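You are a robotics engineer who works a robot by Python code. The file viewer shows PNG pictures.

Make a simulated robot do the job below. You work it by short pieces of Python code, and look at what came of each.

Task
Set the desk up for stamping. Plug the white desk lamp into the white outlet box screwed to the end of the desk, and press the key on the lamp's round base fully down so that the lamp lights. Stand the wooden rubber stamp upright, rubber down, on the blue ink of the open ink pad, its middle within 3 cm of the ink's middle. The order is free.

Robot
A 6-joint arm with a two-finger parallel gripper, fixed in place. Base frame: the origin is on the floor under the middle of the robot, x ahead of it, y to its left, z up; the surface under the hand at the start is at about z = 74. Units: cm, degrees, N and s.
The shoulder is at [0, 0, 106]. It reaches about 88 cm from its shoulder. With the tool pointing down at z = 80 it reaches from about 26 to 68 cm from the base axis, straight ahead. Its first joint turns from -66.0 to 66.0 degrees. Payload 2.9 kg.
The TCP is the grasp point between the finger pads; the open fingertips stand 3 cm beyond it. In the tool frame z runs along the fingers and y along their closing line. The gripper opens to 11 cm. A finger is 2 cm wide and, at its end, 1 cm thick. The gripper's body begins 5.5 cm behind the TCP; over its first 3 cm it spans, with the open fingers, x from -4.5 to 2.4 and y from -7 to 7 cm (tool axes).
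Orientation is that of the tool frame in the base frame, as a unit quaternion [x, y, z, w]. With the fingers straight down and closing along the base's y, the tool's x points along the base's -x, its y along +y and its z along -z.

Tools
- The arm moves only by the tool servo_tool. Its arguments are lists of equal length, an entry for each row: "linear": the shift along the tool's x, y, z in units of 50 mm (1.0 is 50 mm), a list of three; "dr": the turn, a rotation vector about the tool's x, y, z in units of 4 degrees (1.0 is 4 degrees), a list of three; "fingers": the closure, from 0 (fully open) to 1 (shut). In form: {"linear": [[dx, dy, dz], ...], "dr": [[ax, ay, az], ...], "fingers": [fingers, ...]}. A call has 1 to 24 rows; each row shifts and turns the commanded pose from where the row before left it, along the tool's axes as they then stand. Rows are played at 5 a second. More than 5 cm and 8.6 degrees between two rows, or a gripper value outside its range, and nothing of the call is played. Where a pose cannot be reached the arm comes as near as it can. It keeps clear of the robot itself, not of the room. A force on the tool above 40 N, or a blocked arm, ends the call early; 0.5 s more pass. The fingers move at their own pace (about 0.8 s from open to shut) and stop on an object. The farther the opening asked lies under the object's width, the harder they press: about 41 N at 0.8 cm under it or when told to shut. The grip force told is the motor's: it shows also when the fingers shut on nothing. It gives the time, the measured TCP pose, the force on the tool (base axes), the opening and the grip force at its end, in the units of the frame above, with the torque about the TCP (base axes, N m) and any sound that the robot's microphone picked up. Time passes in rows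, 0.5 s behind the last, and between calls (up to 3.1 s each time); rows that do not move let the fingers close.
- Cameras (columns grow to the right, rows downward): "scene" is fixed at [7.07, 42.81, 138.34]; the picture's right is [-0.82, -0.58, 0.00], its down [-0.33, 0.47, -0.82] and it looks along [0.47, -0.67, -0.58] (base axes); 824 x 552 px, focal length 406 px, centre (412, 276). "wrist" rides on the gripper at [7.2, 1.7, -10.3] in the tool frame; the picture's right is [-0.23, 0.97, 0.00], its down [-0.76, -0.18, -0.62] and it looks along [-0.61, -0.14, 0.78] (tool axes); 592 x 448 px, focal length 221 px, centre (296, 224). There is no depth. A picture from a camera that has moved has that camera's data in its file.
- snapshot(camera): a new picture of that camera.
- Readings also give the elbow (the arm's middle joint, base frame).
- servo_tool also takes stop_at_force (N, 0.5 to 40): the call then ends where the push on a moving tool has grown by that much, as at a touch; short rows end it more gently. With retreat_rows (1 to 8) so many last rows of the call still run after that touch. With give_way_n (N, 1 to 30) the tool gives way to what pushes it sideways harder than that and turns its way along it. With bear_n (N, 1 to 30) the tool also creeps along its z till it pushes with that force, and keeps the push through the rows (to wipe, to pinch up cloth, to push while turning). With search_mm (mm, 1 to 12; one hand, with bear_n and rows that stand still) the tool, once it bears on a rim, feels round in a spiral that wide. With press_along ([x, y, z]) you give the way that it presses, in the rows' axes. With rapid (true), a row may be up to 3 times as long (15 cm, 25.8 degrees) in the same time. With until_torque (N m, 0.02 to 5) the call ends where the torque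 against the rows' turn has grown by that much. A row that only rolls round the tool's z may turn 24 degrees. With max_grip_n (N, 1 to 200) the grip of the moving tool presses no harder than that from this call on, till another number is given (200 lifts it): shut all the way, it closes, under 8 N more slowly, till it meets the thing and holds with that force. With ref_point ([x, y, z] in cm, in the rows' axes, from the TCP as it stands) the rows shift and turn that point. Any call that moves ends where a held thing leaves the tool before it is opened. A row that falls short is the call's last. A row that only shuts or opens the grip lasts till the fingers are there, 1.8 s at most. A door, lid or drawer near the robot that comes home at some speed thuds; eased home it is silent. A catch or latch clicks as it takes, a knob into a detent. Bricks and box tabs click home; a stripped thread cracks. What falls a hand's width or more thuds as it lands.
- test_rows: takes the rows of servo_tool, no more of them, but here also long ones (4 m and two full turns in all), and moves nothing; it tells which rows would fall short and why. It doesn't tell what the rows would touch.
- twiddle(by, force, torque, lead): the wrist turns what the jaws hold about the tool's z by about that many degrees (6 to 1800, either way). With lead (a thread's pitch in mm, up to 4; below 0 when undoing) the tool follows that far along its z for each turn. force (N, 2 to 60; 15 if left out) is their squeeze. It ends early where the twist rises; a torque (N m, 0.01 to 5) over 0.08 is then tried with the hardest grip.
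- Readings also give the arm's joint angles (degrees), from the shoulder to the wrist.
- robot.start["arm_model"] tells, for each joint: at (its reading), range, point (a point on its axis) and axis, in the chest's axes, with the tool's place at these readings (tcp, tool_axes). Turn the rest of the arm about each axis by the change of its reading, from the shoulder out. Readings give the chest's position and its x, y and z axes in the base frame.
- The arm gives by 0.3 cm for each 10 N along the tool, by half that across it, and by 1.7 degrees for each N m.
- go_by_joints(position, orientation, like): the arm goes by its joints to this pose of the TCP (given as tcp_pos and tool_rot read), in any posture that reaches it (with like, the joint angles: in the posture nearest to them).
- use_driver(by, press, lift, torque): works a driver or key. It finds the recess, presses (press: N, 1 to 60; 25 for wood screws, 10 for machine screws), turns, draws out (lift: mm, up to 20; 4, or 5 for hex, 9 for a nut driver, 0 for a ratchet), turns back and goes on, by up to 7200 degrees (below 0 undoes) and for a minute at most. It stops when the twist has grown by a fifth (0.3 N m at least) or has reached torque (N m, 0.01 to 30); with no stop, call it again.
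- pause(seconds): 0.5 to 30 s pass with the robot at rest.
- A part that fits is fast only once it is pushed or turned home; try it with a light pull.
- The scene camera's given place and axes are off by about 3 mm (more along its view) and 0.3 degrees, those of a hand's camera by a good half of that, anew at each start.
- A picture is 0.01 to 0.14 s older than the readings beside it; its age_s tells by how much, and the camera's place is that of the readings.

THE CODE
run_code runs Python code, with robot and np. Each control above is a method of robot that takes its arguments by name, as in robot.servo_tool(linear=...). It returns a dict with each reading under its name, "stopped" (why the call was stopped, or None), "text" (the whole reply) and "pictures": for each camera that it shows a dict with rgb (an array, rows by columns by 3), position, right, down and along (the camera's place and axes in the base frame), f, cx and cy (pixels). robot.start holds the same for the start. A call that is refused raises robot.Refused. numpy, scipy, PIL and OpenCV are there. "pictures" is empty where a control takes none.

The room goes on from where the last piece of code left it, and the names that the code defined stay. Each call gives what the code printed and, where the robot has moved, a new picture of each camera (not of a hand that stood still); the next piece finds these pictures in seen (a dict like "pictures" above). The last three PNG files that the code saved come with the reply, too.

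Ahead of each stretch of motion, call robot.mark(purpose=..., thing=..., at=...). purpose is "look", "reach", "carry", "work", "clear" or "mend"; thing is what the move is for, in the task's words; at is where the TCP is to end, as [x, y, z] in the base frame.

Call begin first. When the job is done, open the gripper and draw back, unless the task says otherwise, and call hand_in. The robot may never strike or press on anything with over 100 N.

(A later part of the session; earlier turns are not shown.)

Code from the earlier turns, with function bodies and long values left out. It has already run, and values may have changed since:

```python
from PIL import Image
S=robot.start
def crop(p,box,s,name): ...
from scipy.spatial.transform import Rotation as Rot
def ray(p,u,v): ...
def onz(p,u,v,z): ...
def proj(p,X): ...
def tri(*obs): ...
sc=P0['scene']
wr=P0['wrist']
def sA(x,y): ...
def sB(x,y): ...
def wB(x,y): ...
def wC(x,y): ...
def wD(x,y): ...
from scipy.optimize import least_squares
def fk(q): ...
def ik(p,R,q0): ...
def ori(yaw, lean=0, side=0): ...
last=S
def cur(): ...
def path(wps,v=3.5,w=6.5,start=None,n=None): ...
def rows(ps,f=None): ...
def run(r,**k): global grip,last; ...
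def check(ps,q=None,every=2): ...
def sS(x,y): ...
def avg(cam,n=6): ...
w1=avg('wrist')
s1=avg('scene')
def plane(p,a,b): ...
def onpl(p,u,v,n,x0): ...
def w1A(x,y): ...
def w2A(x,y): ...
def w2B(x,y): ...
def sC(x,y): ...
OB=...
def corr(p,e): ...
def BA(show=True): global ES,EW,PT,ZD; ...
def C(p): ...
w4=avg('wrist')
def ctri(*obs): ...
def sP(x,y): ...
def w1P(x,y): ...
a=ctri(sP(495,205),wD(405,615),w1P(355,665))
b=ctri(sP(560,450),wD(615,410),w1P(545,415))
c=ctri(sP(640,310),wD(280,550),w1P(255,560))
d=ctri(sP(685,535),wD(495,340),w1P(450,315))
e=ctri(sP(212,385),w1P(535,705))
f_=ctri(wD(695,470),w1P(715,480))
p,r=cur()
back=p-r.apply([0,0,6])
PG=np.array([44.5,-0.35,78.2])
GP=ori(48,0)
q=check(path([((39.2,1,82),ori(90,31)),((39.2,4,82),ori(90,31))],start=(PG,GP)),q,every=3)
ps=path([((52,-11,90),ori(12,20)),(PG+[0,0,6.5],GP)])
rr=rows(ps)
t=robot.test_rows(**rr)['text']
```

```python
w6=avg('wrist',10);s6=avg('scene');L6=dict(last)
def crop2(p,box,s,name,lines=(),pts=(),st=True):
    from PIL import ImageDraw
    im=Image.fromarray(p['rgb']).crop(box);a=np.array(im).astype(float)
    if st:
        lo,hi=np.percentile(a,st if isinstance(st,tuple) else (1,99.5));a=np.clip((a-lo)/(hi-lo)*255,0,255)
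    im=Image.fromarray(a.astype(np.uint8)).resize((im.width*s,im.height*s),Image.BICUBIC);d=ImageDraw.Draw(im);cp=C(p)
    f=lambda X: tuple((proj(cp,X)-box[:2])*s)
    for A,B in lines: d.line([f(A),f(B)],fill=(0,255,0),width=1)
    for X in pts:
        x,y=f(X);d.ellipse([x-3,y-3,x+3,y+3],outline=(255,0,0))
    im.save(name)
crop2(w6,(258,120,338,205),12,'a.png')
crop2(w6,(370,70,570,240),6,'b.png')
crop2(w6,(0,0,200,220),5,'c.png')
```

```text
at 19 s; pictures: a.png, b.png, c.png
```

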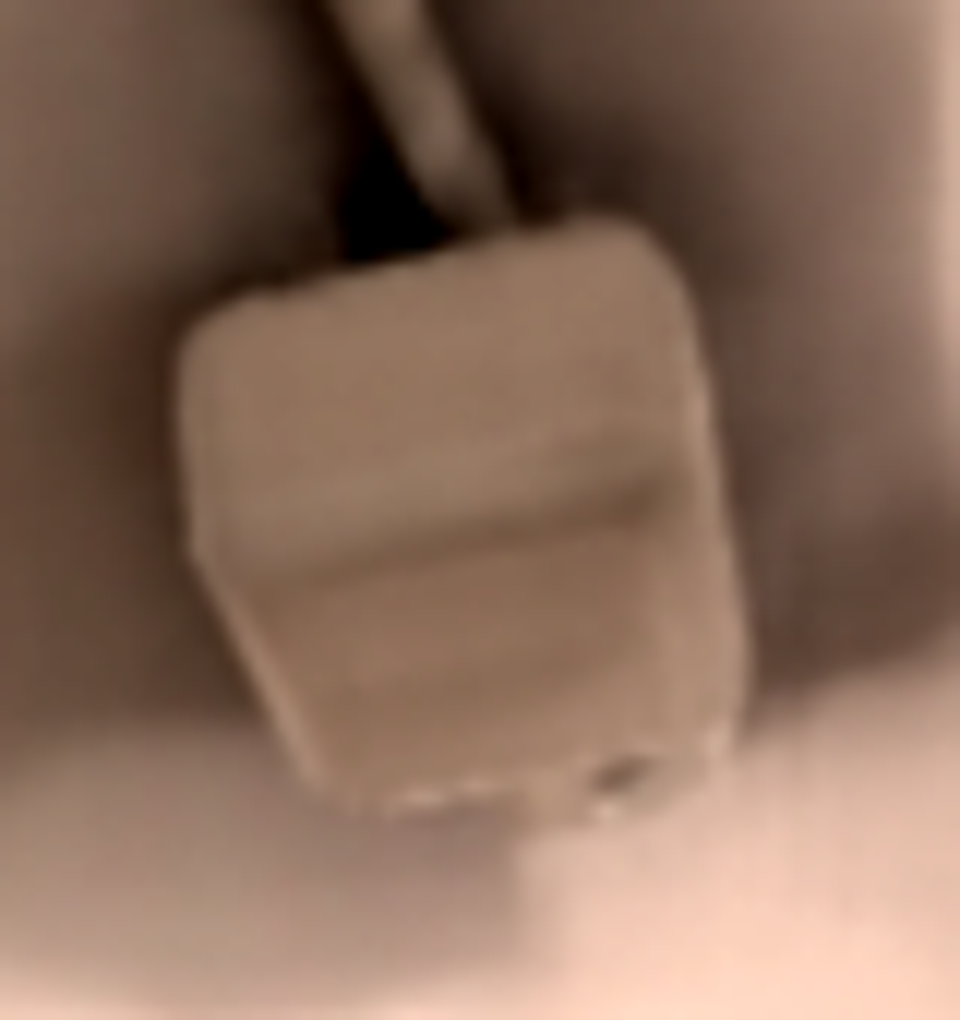

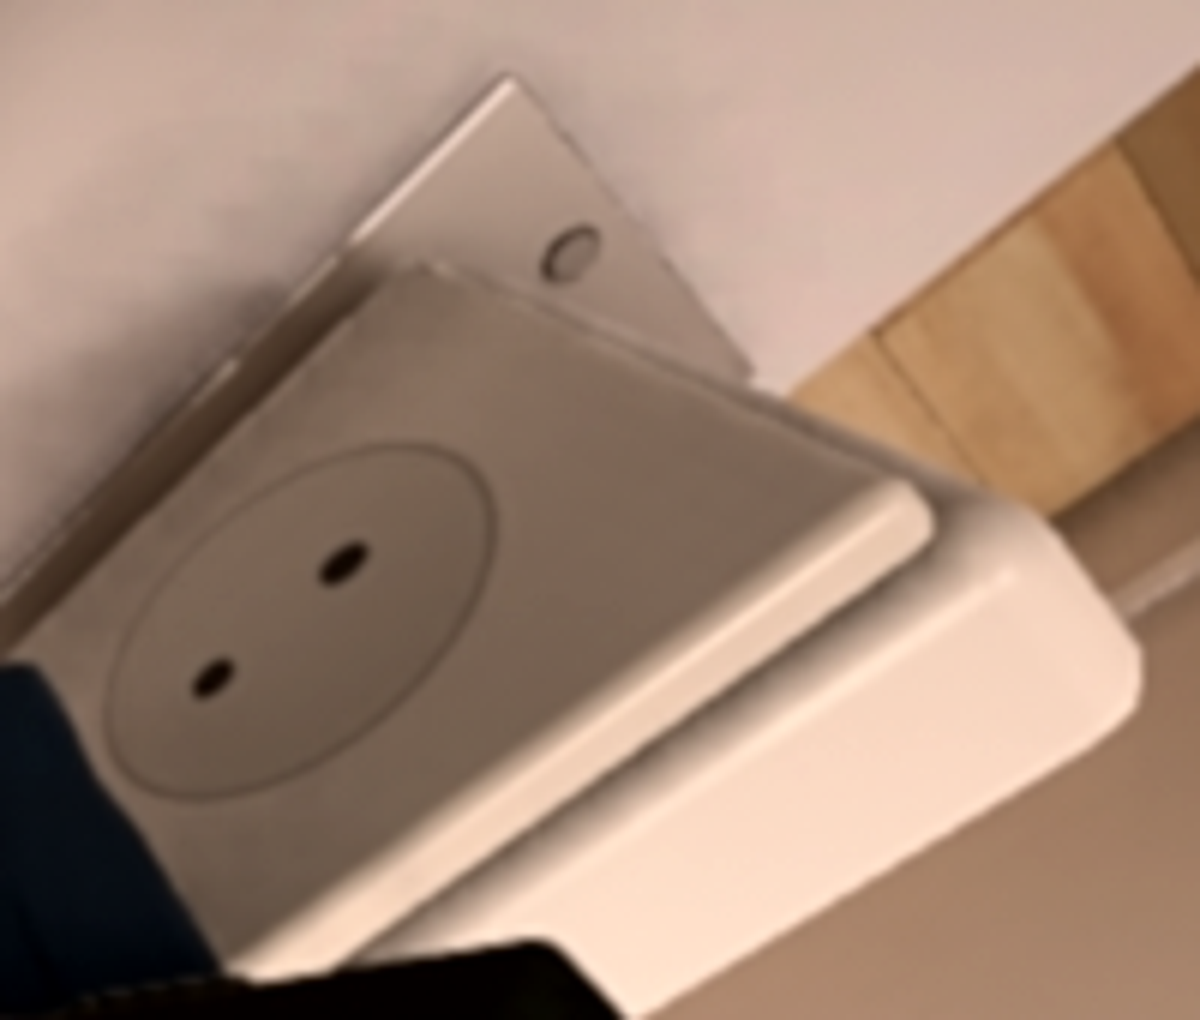

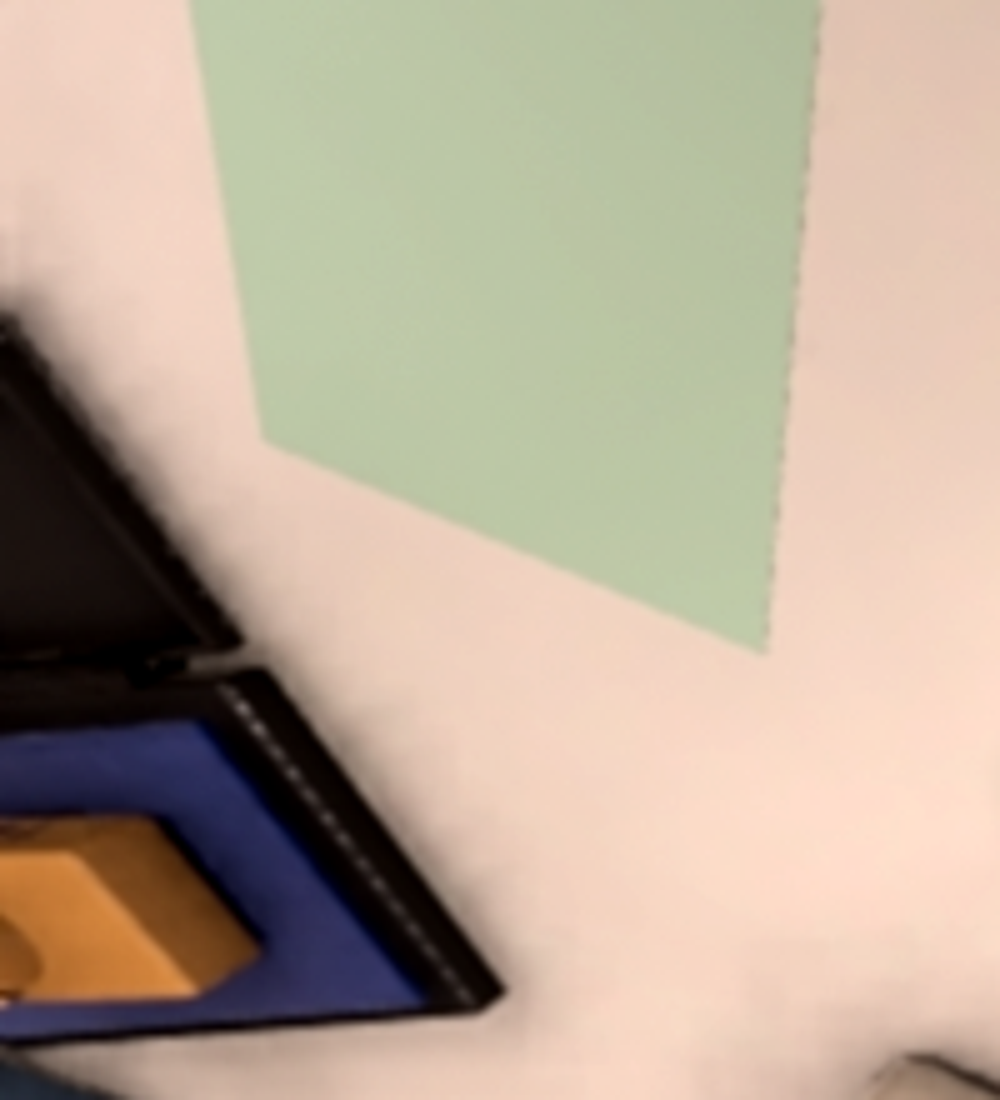

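```python
def w6A(x,y): return (w6,258+x/12,120+y/12)
def w6B(x,y): return (w6,370+x/6,70+y/6)
def w6C(x,y): return (w6,x/5,y/5)
OB['h1'].append(w6B(344,563));OB['h2'].append(w6B(213,678))
OB['pl1'].append(w6B(512,75));OB['pl2'].append(w6B(756,372))
OB['d_g2'].append(w6C(263,440));OB['d_g3'].append(w6C(768,657))
OB['screw']=[sA(607,676),wC(620,210),(w1,380+254/9,70+175/9),w6B(573,257)]
OB['i1']=[sC(329,650),w6C(200,722),(w4,253.5,5)]
OB['i2']=[sC(135,656),w6C(422,998),(w4,360,38.5)]
BA()
SIL=[w6A(*x) for x in [(178,400),(183,490),(198,560),(240,650),(280,725),(315,790),(440,795),(700,760),(750,670),(735,560),(718,450),(700,330),(670,250),(600,215),(530,228),(400,257),(280,287),(200,322)]]
SIL+=[sP(*x) for x in [(212,390),(300,318),(400,255),(490,200),(570,245),(635,305),(665,420),(688,520),(580,625),(490,680),(215,480)]]
SIL+=[w1P(*x) for x in [(255,555),(320,460),(390,365),(450,315),(300,630),(360,680),(480,705),(620,440),(700,468)]]
SIL+=[wD(*x) for x in [(275,550),(350,455),(430,380),(495,335),(560,380),(340,600),(690,465)]]
def plugR(x): return Rot.from_euler('ZYX',[x[3],x[4],x[5]],degrees=True)
def sd(x,o,d):
    t0=(x[:3]-o)@d;P=o+np.outer(t0+np.linspace(-3.5,3.5,281),d)
    q=abs(plugR(x).inv().apply(P-x[:3]))-(x[6:9]-x[9])
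    return (np.linalg.norm(np.maximum(q,0),axis=1)+np.minimum(q.max(1),0)-x[9]).min(),t0
RY=[(ray(C(p),u,v),p['f']) for p,u,v in SIL]
def f(x):
    r=[]
    for (o,d),ff in RY:
        s,t=sd(x,o,d);r.append(s/(0.4*t/ff))
    return np.r_[r,(x[9]-.3)/.1,x[5]/2]
s=least_squares(f,[44.75,-.1,76.65,48,31,0,1.75,1.75,.95,.3],loss='soft_l1',diff_step=1e-4)
PX=s.x;print(PX,np.sqrt(np.diag(np.linalg.inv(s.jac.T@s.jac))),s.fun)
import itertools
def wire(c,R,h,pin=1.9):
    V=[np.array(v) for v in itertools.product((-1,1),repeat=3)]
    L=[(c+R.apply(a*h),c+R.apply(b*h)) for a,b in itertools.combinations(V,2) if abs(a-b).sum()==2]
    return L+[(c+R.apply([h[0],y,0]),c+R.apply([h[0]+pin,y,0])) for y in(-.95,.95)]
Wf=wire(PX[:3],plugR(PX),PX[6:9]);print(Wf[-2:])
crop2(w6,(258,120,338,205),12,'a.png',Wf)
crop2(s1,(365,340,410,385),22,'b.png',Wf)
crop2(w1,(330,145,376,190),22,'c.png',Wf)
```

```text
[-0.04 -0.06  0.03 -0.31 -0.42  0.04] [-0.17 -0.12 -0.34 -0.27  0.22  0.09] 74.12094195791872 rms 0.7076584636834846 3.576853417419983
d_p1 [ 38.22 -29.08  74.12]
d_p2 [ 39.67 -21.67  74.12]
d_p3 [ 49.55 -23.64  74.12]
d_g1 [ 41.76 -20.85  74.12]
d_g2 [ 51.68 -19.29  74.13]
d_g3 [ 50.56 -11.77  74.12]
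d_g4 [ 40.57 -13.38  74.12]
d_n1 [ 49.74 -39.42  74.11]
d_n2 [ 39.56 -39.93  74.12]
d_y1 [ 64.3  -57.11  74.12]
d_y2 [ 71.73 -46.84  74.12]
d_m1 [ 59.53 -51.28  74.12]
pl1 [32.52  7.1  74.51]
pl2 [32.48 13.84 74.51]
key [ 23.89 -34.98  76.12]
h1 [37.98  6.98 80.16]
h2 [39.89  6.98 80.15]
knob [ 63.66 -42.36  80.26]
st1 [ 62.11 -39.08  75.87]
st2 [ 64.97 -39.05  75.74]
st3 [ 62.07 -44.85  76.05]
i1 [ 56.6  -19.18  75.53]
i2 [ 61.06 -15.48  75.55]
i3 [ 62.58 -26.51  75.54]
pole [ 29.42 -30.01  75.94]
screw [33.25  9.9  74.59]
[44.55  0.14 76.97 47.98 29.56  0.74  1.93  1.79  1.19  0.57] [0.03 0.03 0.06 0.84 2.33 1.35 0.06 0.02 0.05 0.08] [ 0.73  1.17  0.42  0.5  -0.37  0.11  0.03  3.27  0.04  0.25  0.23  0.68
 -0.54  0.11  0.44  0.4  -0.2  -0.14 -1.19 -0.9  -0.45 -0.07 -0.98  0.03
  0.11  0.07  0.06  0.37 -0.29 -0.19 -0.12  0.08  1.   -0.9  -1.07 -1.82
 -5.23 -0.63 -0.2  -0.66 -0.94 -1.04 -1.98 -1.12 -0.24  2.75  0.37]
[(array([46.38,  0.75, 76.01]), array([47.49,  1.98, 75.07])), (array([44.98,  2.03, 76.03]), array([46.08,  3.26, 75.09]))]
at 19 s; pictures: a.png, b.png, c.png
```

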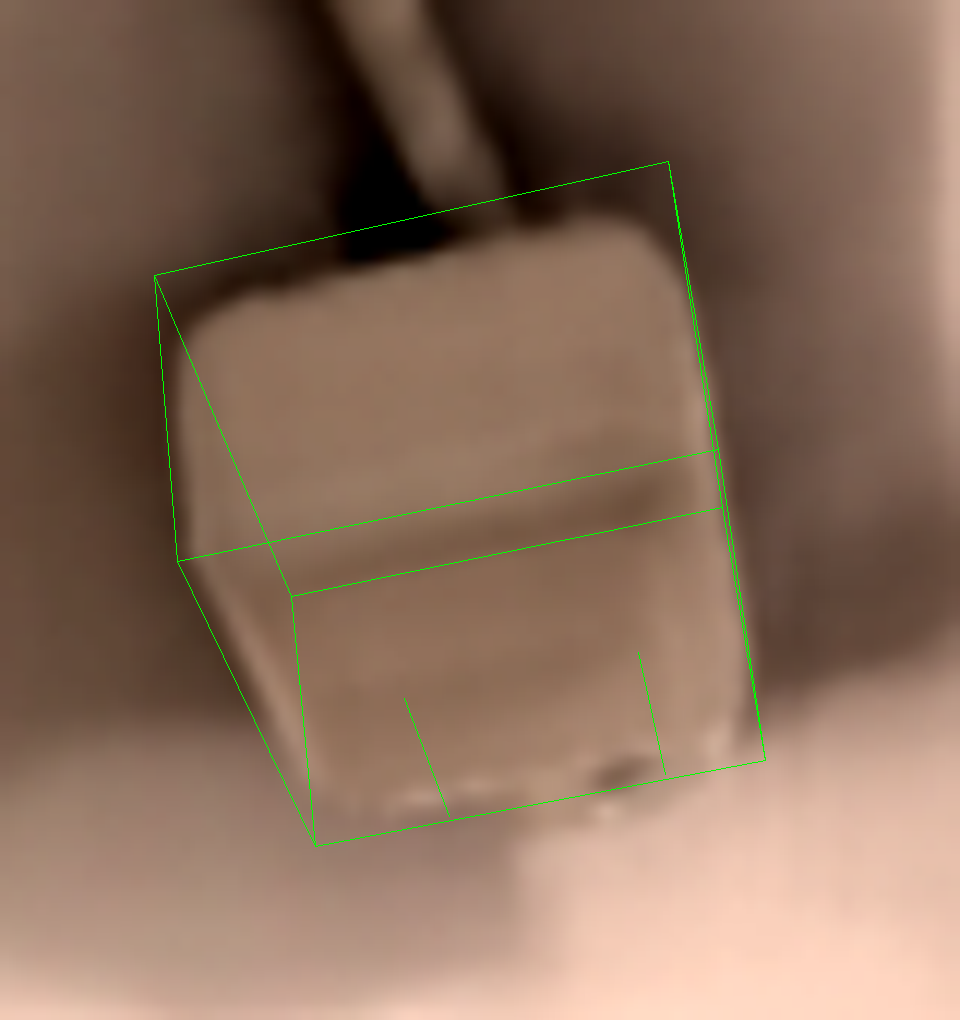

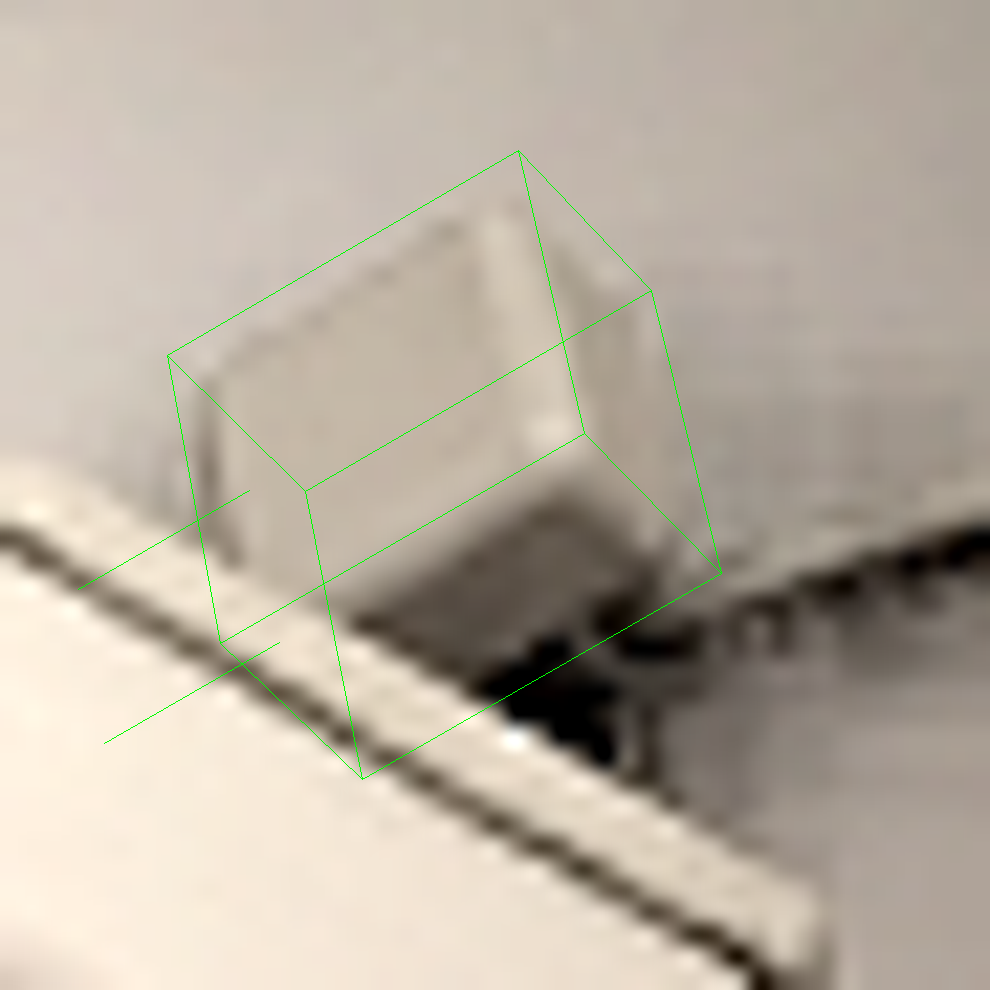

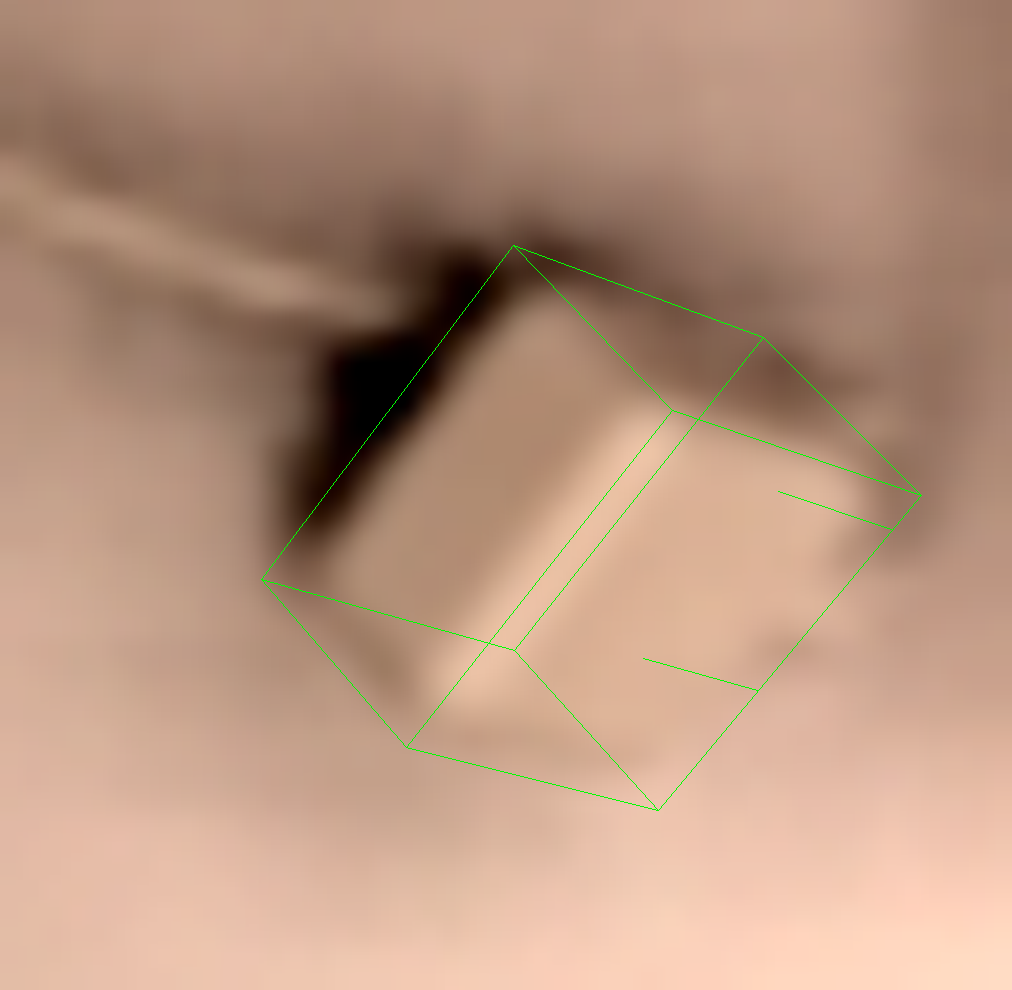

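```python
ax=np.array([np.cos(np.radians(48)),np.sin(np.radians(48)),0])
PG=np.array([44.6,0.1,78.3])-0.25*ax
robot.mark(purpose='reach',thing="lamp's plug",at=PG.round(1).tolist())
ps=path([(PG,GP)],v=2.2)
run(rows(ps,0.48))
w7=avg('wrist',8);L7=dict(last)
crop2(w7,(240,140,350,240),10,'a.png',Wf)
```

```text
time: 20.5
tcp_pos: [44.71, -0.15, 78.12]
tool_rot: [-0.409, 0.913, 0.002, -0.002]
force: [-0.9, 0.2, -0.9]
ft_torque: [-0.01, 0.0, -0.02]
width: 5.73
grip_force: 0.1
joint angles: [0.2, 52.0, 0.0, 106.5, -0.1, 21.8, -48.5]
elbow: [30.74, -0.16, 126.2]
joints allow a turn about the tool's z of: [220.0, -120.0]
chest position: [-0.0, 0.06, 106.02]
chest axes: [[1.0, 0.0, 0.0], [0.0, 1.0, 0.0], [0.0, 0.0, 1.0]]
at 21 s; pictures: scene, wrist, a.png
```

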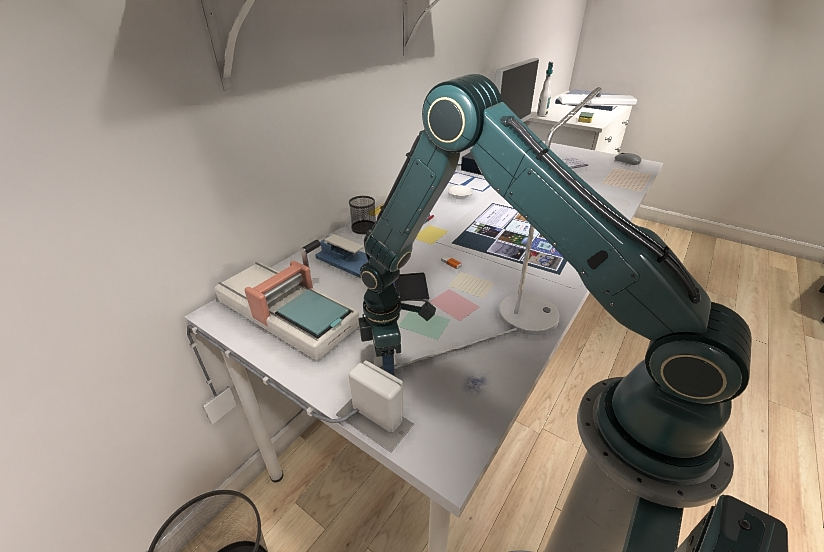

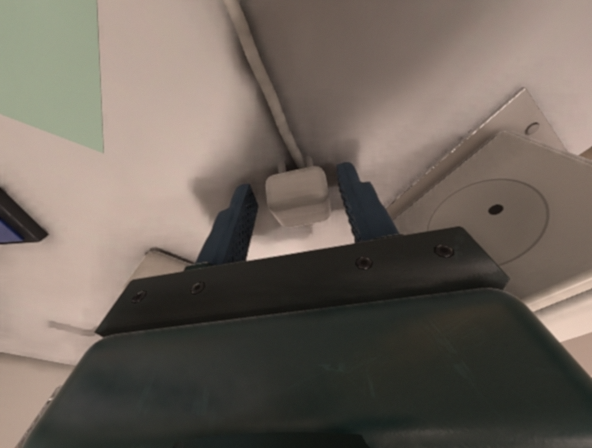

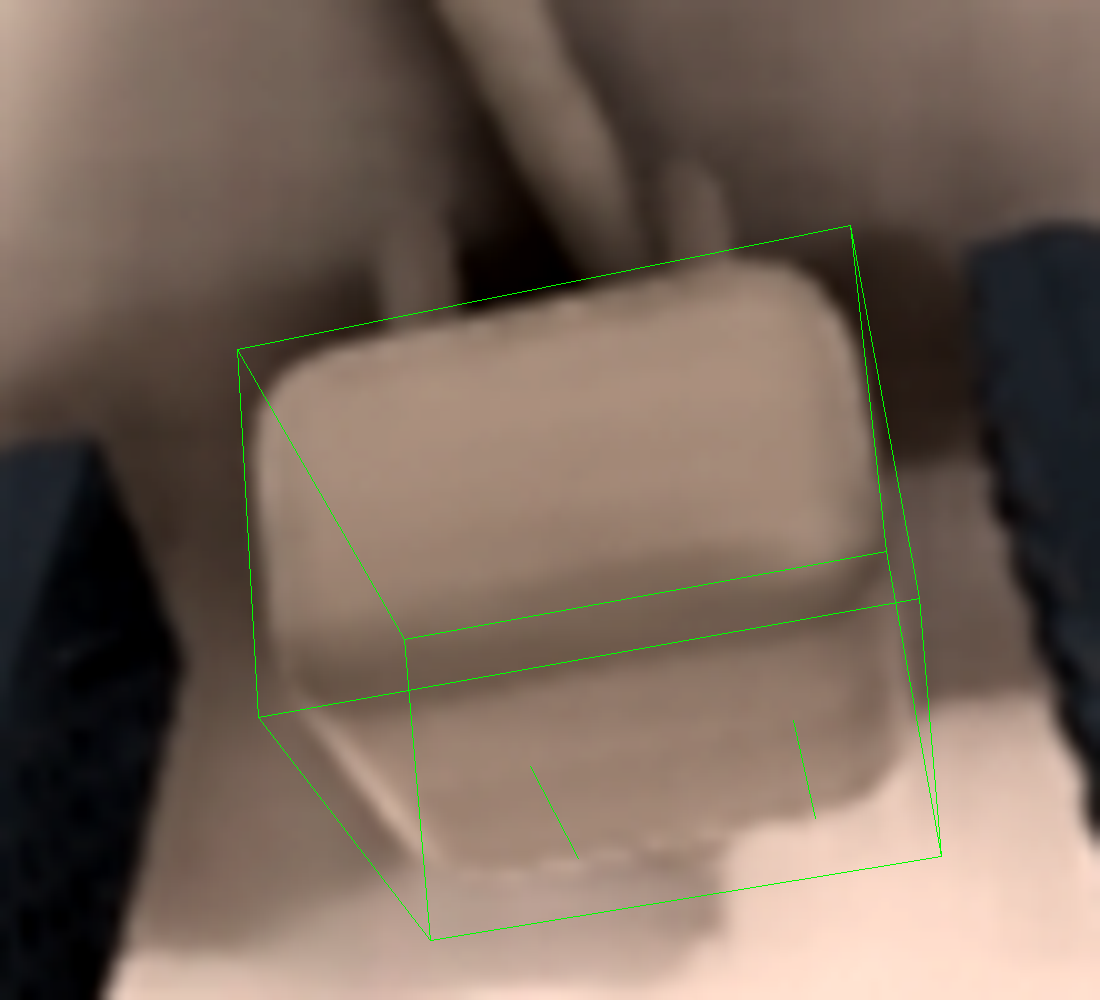

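```python
def w7A(x,y): return (w7,240+x/10,140+y/10)
crop2(w7,(265,145,325,185),18,'a.png',st=(0,75))
crop2(w7,(400,70,592,290),5,'b.png')
crop2(wr,(424,142,464,178),26,'c.png',st=(0,70))
R=plugR(PX)
for xy in [(415,225),(695,180)]:
    X=onz(C(w7),*w7A(*xy)[1:],74.3);print(X,R.inv().apply(X-PX[:3]))
```

```text
[44.1 -1.8 74.3] [-0.2  -1.01 -3.18]
[42.75 -0.43 74.3 ] [-0.11  0.92 -3.14]
at 21 s; pictures: a.png, b.png, c.png
```

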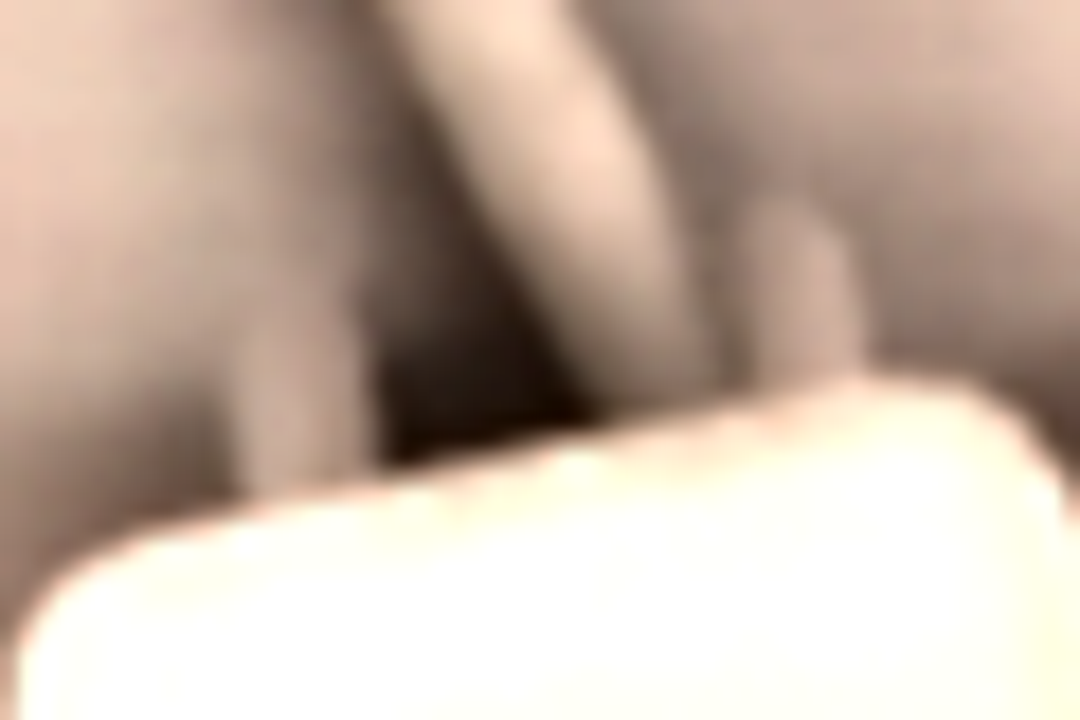

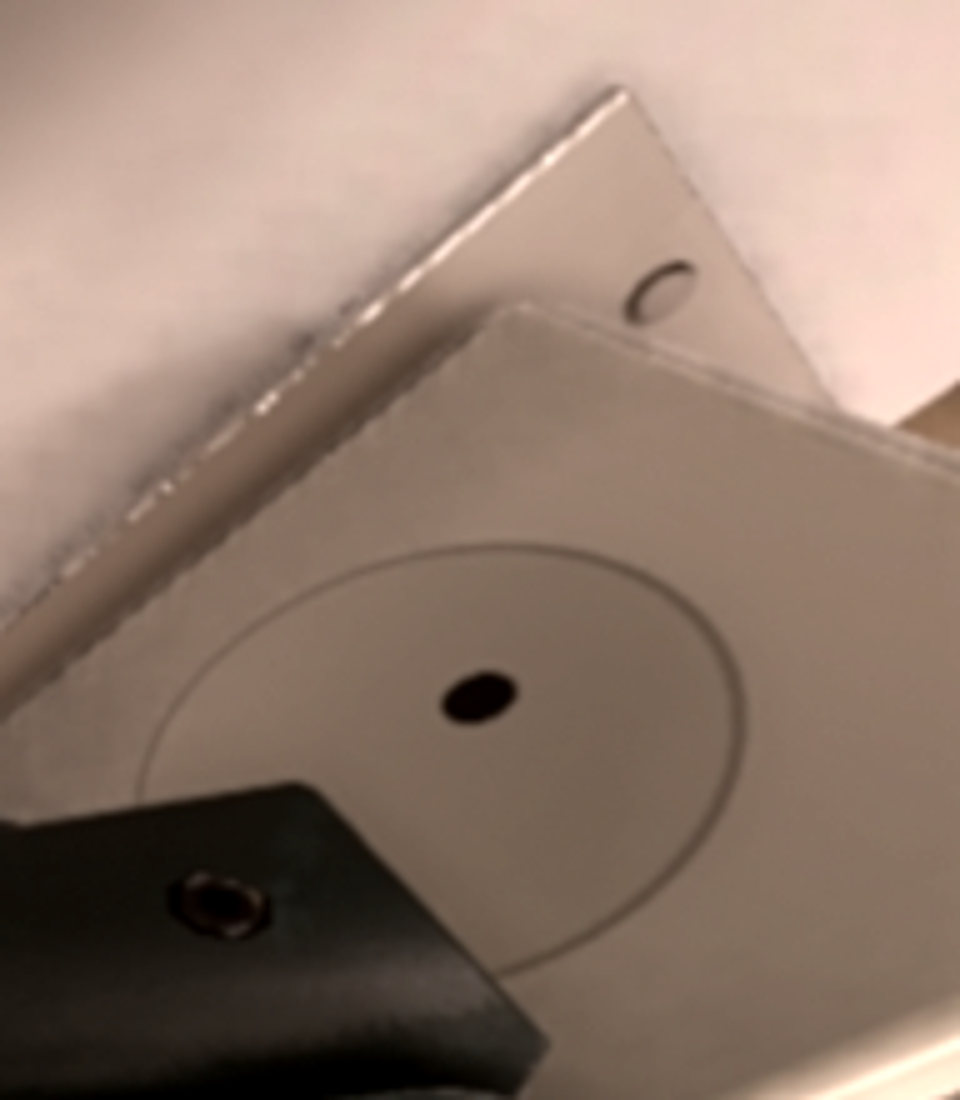

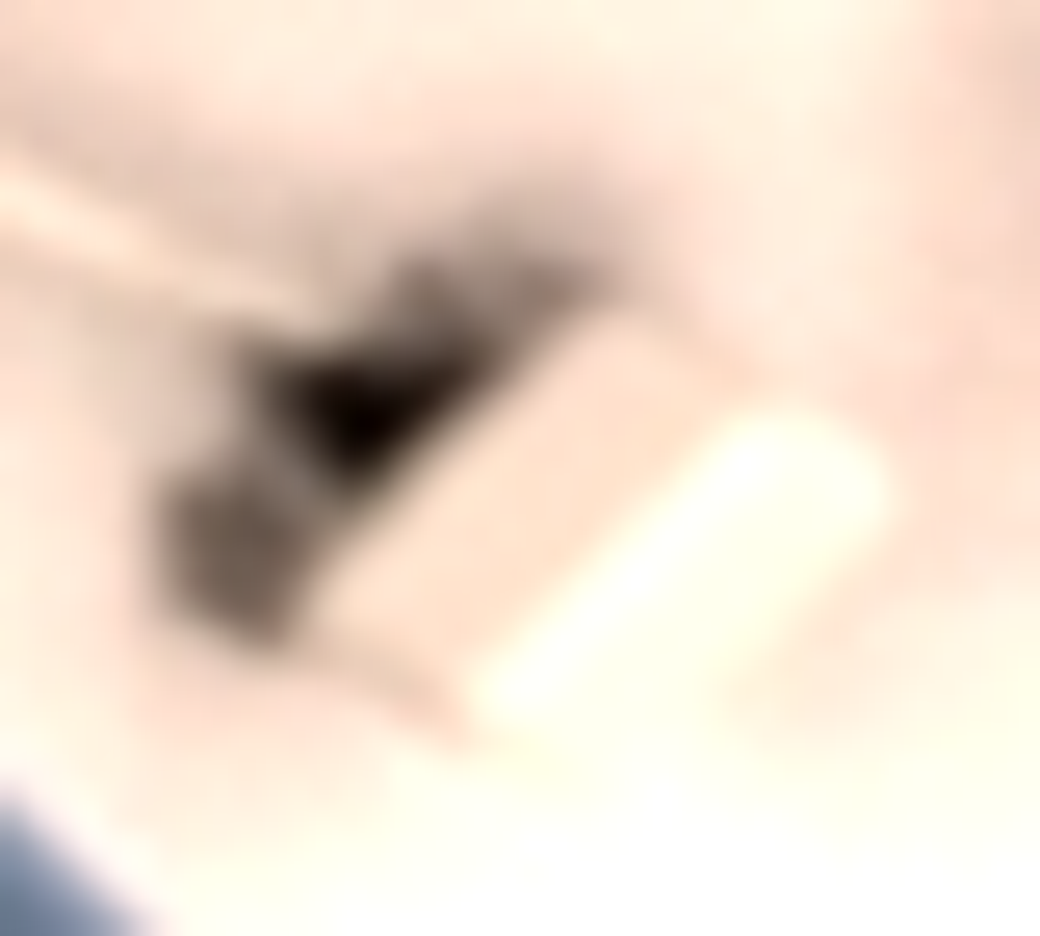

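```python
def w7B(x,y): return (w7,400+x/5,70+y/5)
OB['h1'].append(w7B(479,698));OB['screw'].append(w7B(662,295));OB['pl1'].append(w7B(622,88));OB['d_g3'].append((w7,103.8,152.4))
def intool(p,L):
    r=Rot.from_quat(L['tool_rot']).inv();q=dict(p)
    q['position']=r.apply(np.array(p['position'])-L['tcp_pos'])
    for k in('right','down','along'): q[k]=r.apply(p[k])
    return q
for p,L in((wr,S),(w6,L6),(w7,L7)):
    q=intool(p,L);print(q['position'],q['right'].round(4).tolist(),q['along'].round(4).tolist())
BA(False);print(PT['h1'],PT['h2'],PT['key'])
q=C(intool(w7,L7))
for uv in [(378.3,155.3),(213.6,191.2),(336.7,164.8),(249.6,183.2),(258.3,206.5)]: print(onz(q,*uv,3))
SIL2=[x for i,x in enumerate(SIL) if i not in(7,36)]+[w7A(*x) for x in [(253,480),(262,410),(300,362),(480,318),(640,282),(740,262),(810,278),(852,340),(870,450),(892,650),(897,760),(860,800),(760,823),(620,852),(480,876),(400,850),(330,765),(262,600)]]
RY=[(ray(C(p),u,v),p['f']) for p,u,v in SIL2]
PINS=[(w7,265+308/18,145+480/18,-1),(w7,265+300/18,145+370/18,-1),(w7,265+812/18,145+375/18,1),(w7,265+800/18,145+270/18,1),(wr,424+325/26,142+505/26,-1),(wr,424+275/26,142+455/26,-1),(wr,424+490/26,142+300/26,1)]
TIPS=[(w7,265+790/18,145+235/18,1),(w7,265+293/18,145+315/18,-1)]
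def f(x):
    r=[];R=plugR(x)
    for (o,d),ff in RY:
        s,t=sd(x,o,d);r.append(s/(0.4*t/ff))
    for p,u,v,sg in PINS:
        cp=C(p);a=proj(cp,x[:3]+R.apply([0,sg*.95,-1]));b=proj(cp,x[:3]+R.apply([0,sg*.95,-3]));e=(b-a)/np.linalg.norm(b-a)
        r.append((e[0]*(v-a[1])-e[1]*(u-a[0]))/.4)
    for p,u,v,sg in TIPS:
        X=x[:3]+R.apply([0,sg*.95,-x[10]]);r+=list((proj(C(p),X)-[u,v])/.6);r.append((X[2]-ZD-.18)/.1)
    return np.r_[r,(x[9]-.4)/.2,x[5]/1]
s=least_squares(f,np.r_[PX,2.9],loss='soft_l1',diff_step=1e-4)
PX2=s.x;print(PX2,np.sqrt(np.diag(np.linalg.inv(s.jac.T@s.jac))),s.fun)
def wire(c,R,h,tip):
    V=[np.array(v) for v in itertools.product((-1,1),repeat=3)]
    L=[(c+R.apply(a*h),c+R.apply(b*h)) for a,b in itertools.combinations(V,2) if abs(a-b).sum()==2]
    return L+[(c+R.apply([0,y,-h[2]]),c+R.apply([0,y,-tip])) for y in(-.95,.95)]
Wf=wire(PX2[:3],plugR(PX2),PX2[6:9],PX2[10]+.2)
crop2(w7,(240,140,350,240),10,'a.png',Wf)
crop2(s1,(365,340,410,385),22,'b.png',Wf)
GI=ori(-90,-59)
ps=path([((43.5,-2,85),ori(40,0)),((41,-4,87),ori(-30,-15)),((39.3,-3,85),ori(-80,-48)),((39,0,81.5),GI)])
q=check(ps)
```

```text
[  7.31   1.65 -10.41] [-0.2267, 0.974, -0.0007] [-0.6071, -0.1406, 0.7821]
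[  7.07   1.56 -10.43] [-0.226, 0.9741, -0.0028] [-0.6076, -0.1386, 0.782]
[  7.12   1.75 -10.41] [-0.2253, 0.9743, 0.0013] [-0.6063, -0.1412, 0.7825]
[-0.07 -0.09 -0.31 -0.34 -0.38  0.07] [-0.19 -0.1  -0.27 -0.14  0.12  0.09] 73.98997710984912 rms 0.9875889102739044 5.069966703746189
[38.02  7.08 79.79] [39.94  7.   80.  ] [ 23.81 -35.07  76.04]
[1.05 5.48 3.  ]
[ 1.01 -5.77  3.  ]
[1.01 2.86 3.  ]
[ 1.03 -3.09  3.  ]
[-0.93 -3.14  3.  ]
[44.65  0.05 76.65 47.33 33.04  0.19  1.92  1.8   1.21  0.56  2.98] [0.03 0.02 0.05 0.84 1.38 0.47 0.06 0.02 0.04 0.07 0.05] [-0.76  0.02 -0.54 -0.19 -0.8   2.17  4.63  3.18  2.15  1.76  2.23  0.02
 -1.59 -1.48 -1.59 -2.27 -2.76 -0.63 -0.43 -0.51 -0.23 -0.45  0.05  0.28
  0.29 -0.29 -0.41 -0.08 -0.34  0.05  0.26  1.4  -1.3  -1.87 -2.12 -0.02
 -0.85 -0.73 -1.03 -0.69 -1.35 -1.76  0.88  1.42  0.11  0.4   0.91  1.8
  1.81  0.35 -0.65 -1.16 -2.21 -1.39 -1.86 -1.29  0.2   0.39  2.05  2.33
  1.55 -0.68 -0.1   0.48  1.13  1.13  2.02  2.38 -0.46 -0.69 -0.18  0.28
  1.21 -0.23  0.8   0.19]
0 [44.7 -0.2 78.1] [  0.  52.   0. 107.  -0.  22. -49.] 0.0 arm-pole 30.2 body-pole 24.9
2 [44.  -1.3 82.6] [  2.  45.   0. 110.  -0.  25. -46.] 0.0 arm-pole 29.4 body-pole 24.1
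4 [43.2 -2.3 85.4] [  3.  41.   0. 111.   0.  29. -37.] 0.0 arm-pole 28.6 body-pole 24.3
6 [42.6 -2.9 86. ] [  4.  41.  -0. 110.  -0.  34. -26.] 0.0 arm-pole 28.2 body-pole 24.4
8 [42.2 -3.4 86.5] [  5.  41.   0. 108.  -1.  38. -14.] 0.0 arm-pole 27.6 body-pole 23.0
10 [41.8 -3.7 86.8] [  6.  41.   0. 107.  -2.  41.  -2.] 0.0 arm-pole 27.0 body-pole 22.1
12 [41.4 -3.9 86.9] [  8.  42.  -0. 106.  -4.  44.  10.] 0.0 arm-pole 26.3 body-pole 21.7
14 [41.1 -4.  87. ] [  9.  42.   0. 105.  -7.  46.  23.] 0.0 arm-pole 25.5 body-pole 21.6
16 [40.7 -4.  86.9] [ 13.  44.  -0. 104. -16.  49.  36.] 0.0 arm-pole 23.3 body-pole 20.4
18 [40.3 -3.9 86.7] [ 18.  47.  -0. 102. -27.  51.  49.] 0.0 arm-pole 20.8 body-pole 18.5
20 [39.9 -3.7 86.3] [ 22.  50.  -0. 102. -37.  50.  61.] 0.0 arm-pole 18.3 body-pole 17.0
22 [39.6 -3.4 85.7] [ 26.  53.   0. 102. -46.  47.  73.] 0.0 arm-pole 16.1 body-pole 16.0
24 [39.3 -2.9 84.8] [ 30.  56.   0. 103. -53.  42.  81.] 0.0 arm-pole 13.9 body-pole 15.8
26 [39.  -0.6 82.1] [ 31.  63.   0. 105. -59.  34.  83.] 0.0 arm-pole 12.6 body-pole 17.9
27 [39.  -0.  81.5] [ 31.  65.   0. 105. -60.  32.  83.] 0.0 arm-pole 12.4 body-pole 18.5
at 21 s; pictures: a.png, b.png
```

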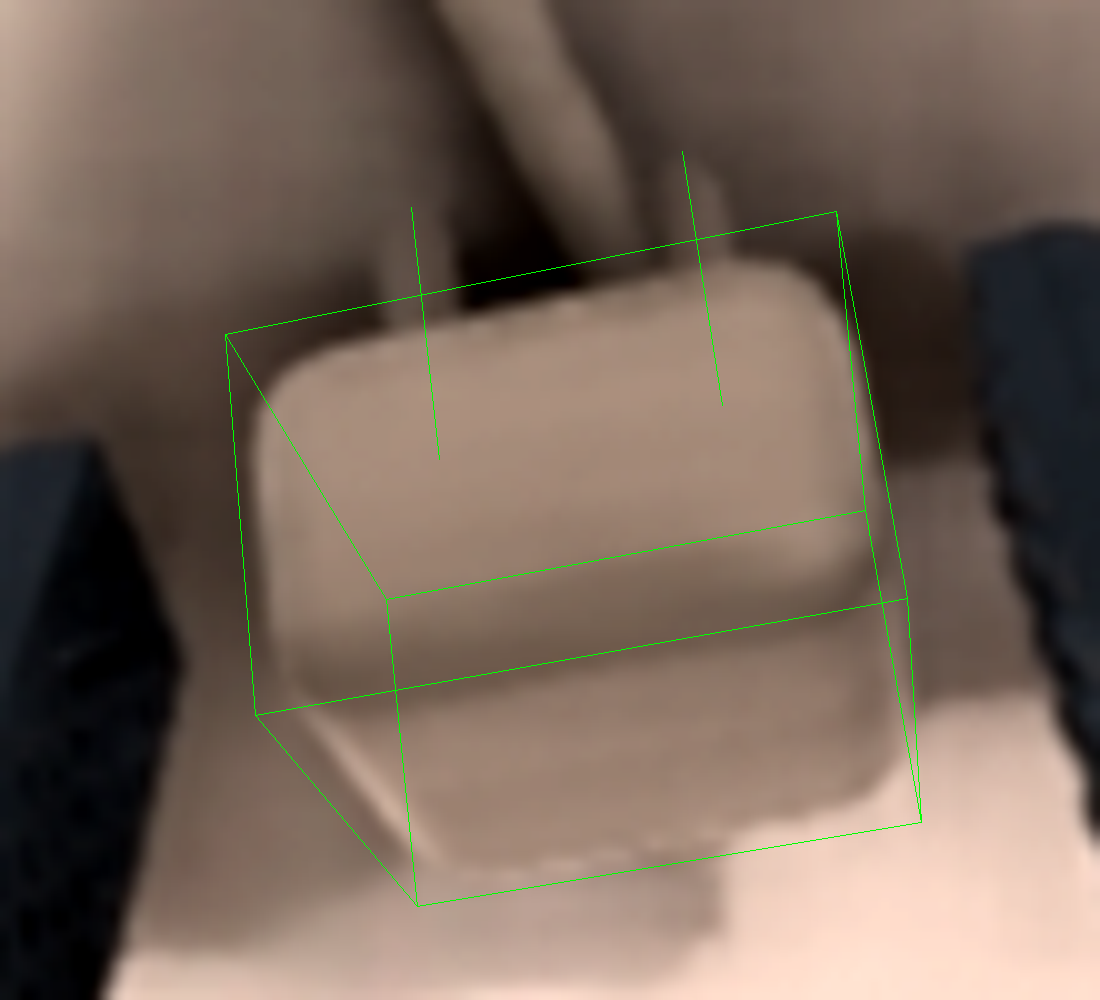

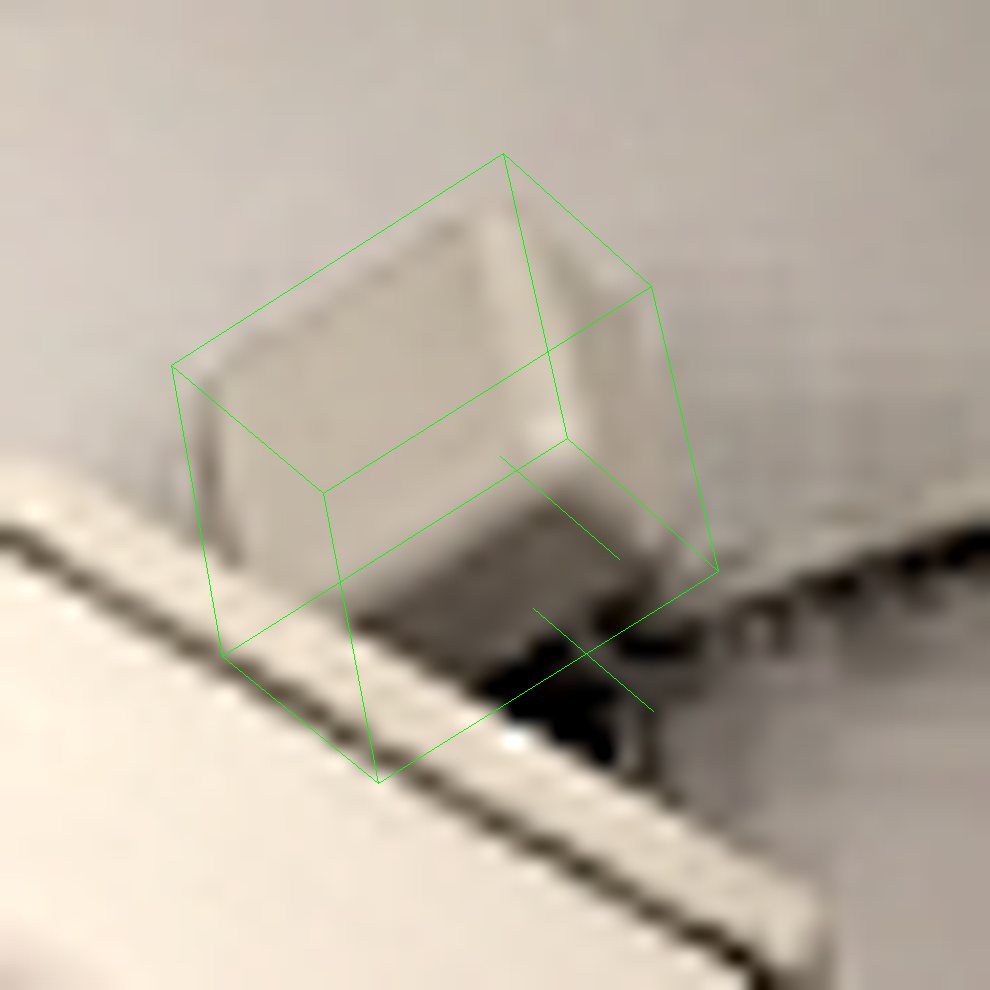

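```python
p,r=cur()
print(r.inv().apply(PX2[:3]-p))
rr=dict(linear=[[-0.17/5,0.05/5,-0.5/5],[-0.17/5,0.05/5,-0.5/5],[0,0,0],[0,0,0],[0,0,0]],dr=[[0,0,0]]*5,fingers=[0.5,0.55,0.6,1,1])
robot.mark(purpose='reach',thing="lamp's plug",at=[44.85,0.2,79.1])
run(rr)
w8=avg('wrist',8);L8=dict(last)
crop2(w8,(240,125,350,225),10,'a.png',Wf)
```

```text
[-0.11  0.18  1.47]
time: 22.4
tcp_pos: [44.86, 0.22, 79.19]
tool_rot: [-0.405, 0.914, 0.002, -0.002]
force: [0.5, -0.5, 0.0]
mean force: [-0.04, -0.06, -0.19]
ft_torque: [0.01, -0.03, 0.01]
width: 3.51
grip_force: 40.9
joint angles: [-0.3, 50.6, 0.0, 106.7, -0.1, 23.0, -47.6]
elbow: [30.16, 0.21, 126.63]
joints allow a turn about the tool's z of: [220.0, -120.0]
chest position: [-0.0, 0.06, 106.02]
chest axes: [[1.0, 0.0, 0.0], [0.0, 1.0, 0.0], [0.0, 0.0, 1.0]]
at 22 s; pictures: scene, wrist, a.png
```

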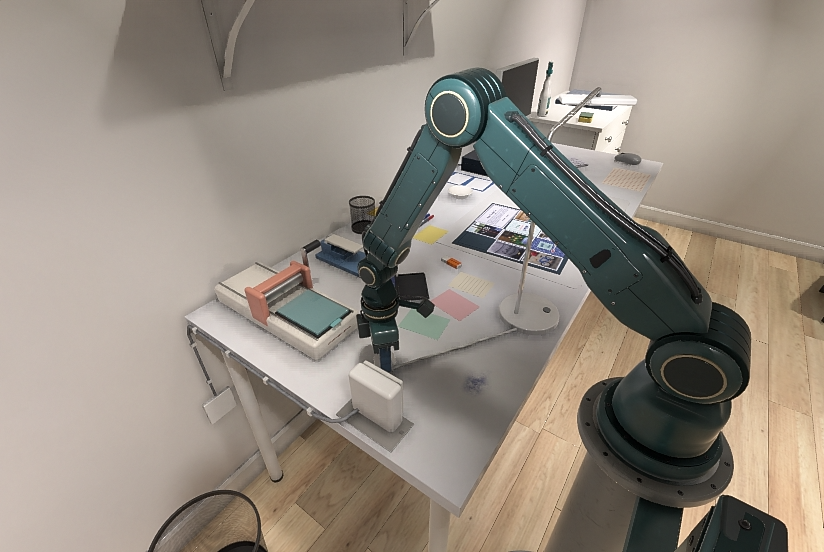

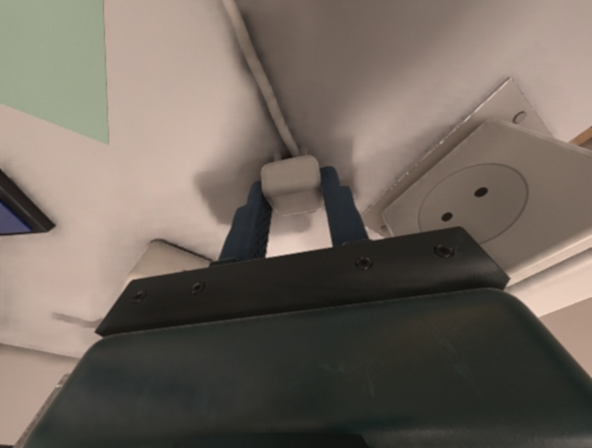

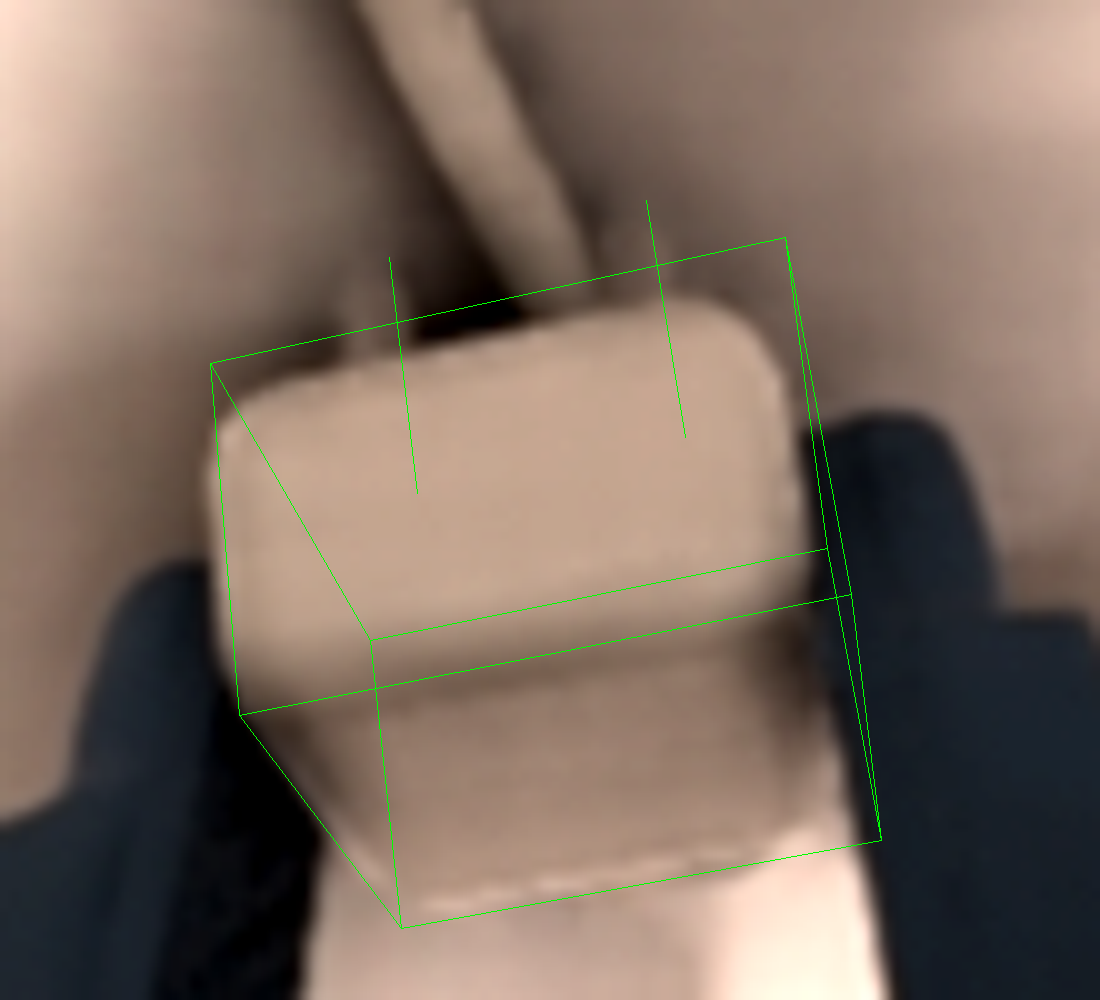

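```python
robot.mark(purpose='carry',thing="lamp's plug",at=[39,0.5,81])
ps=path([((44.2,-0.9,83),ori(47,0)),((42.8,-3,86),ori(32,0))],v=2.5)
run(rows(ps))
w9=avg('wrist',8);s9=avg('scene',8);L9=dict(last)
p,r=cur()
def plugT(th): return Rot.from_matrix(np.array([[-np.cos(th),0,np.sin(th)],[0,1,0],[-np.sin(th),0,-np.cos(th)]]).T)
cT=np.array([0.2,0,2.5]);TH=32
def wf(p,r): return wire(p+r.apply(cT),r*plugT(np.radians(TH)),np.array([1.85,1.78,1.15]),3.05)
u,v=proj(C(s9),p+r.apply(cT)).astype(int)
crop2(w9,(240,125,350,225),10,'a.png',wf(p,r))
crop2(s9,(u-25,v-25,u+25,v+25),20,'b.png')
crop2(s9,(u-25,v-25,u+25,v+25),20,'c.png',wf(p,r),[p+r.apply([x,2.75,3]) for x in(-1,1)]);print(u,v)
```

```text
time: 24.0
tcp_pos: [42.69, -2.96, 86.03]
tool_rot: [-0.279, 0.96, -0.001, 0.003]
force: [-0.4, -0.4, -0.9]
ft_torque: [-0.01, -0.01, 0.01]
width: 3.51
grip_force: 40.4
joint angles: [3.9, 39.6, 0.0, 112.6, 0.1, 27.5, -36.3]
elbow: [25.64, -2.06, 132.25]
joints allow a turn about the tool's z of: [200.0, -130.0]
chest position: [-0.0, 0.06, 106.02]
chest axes: [[1.0, 0.0, 0.0], [0.0, 1.0, 0.0], [0.0, 0.0, 1.0]]
401 331
at 24 s; pictures: scene, wrist, a.png, b.png, c.png
```

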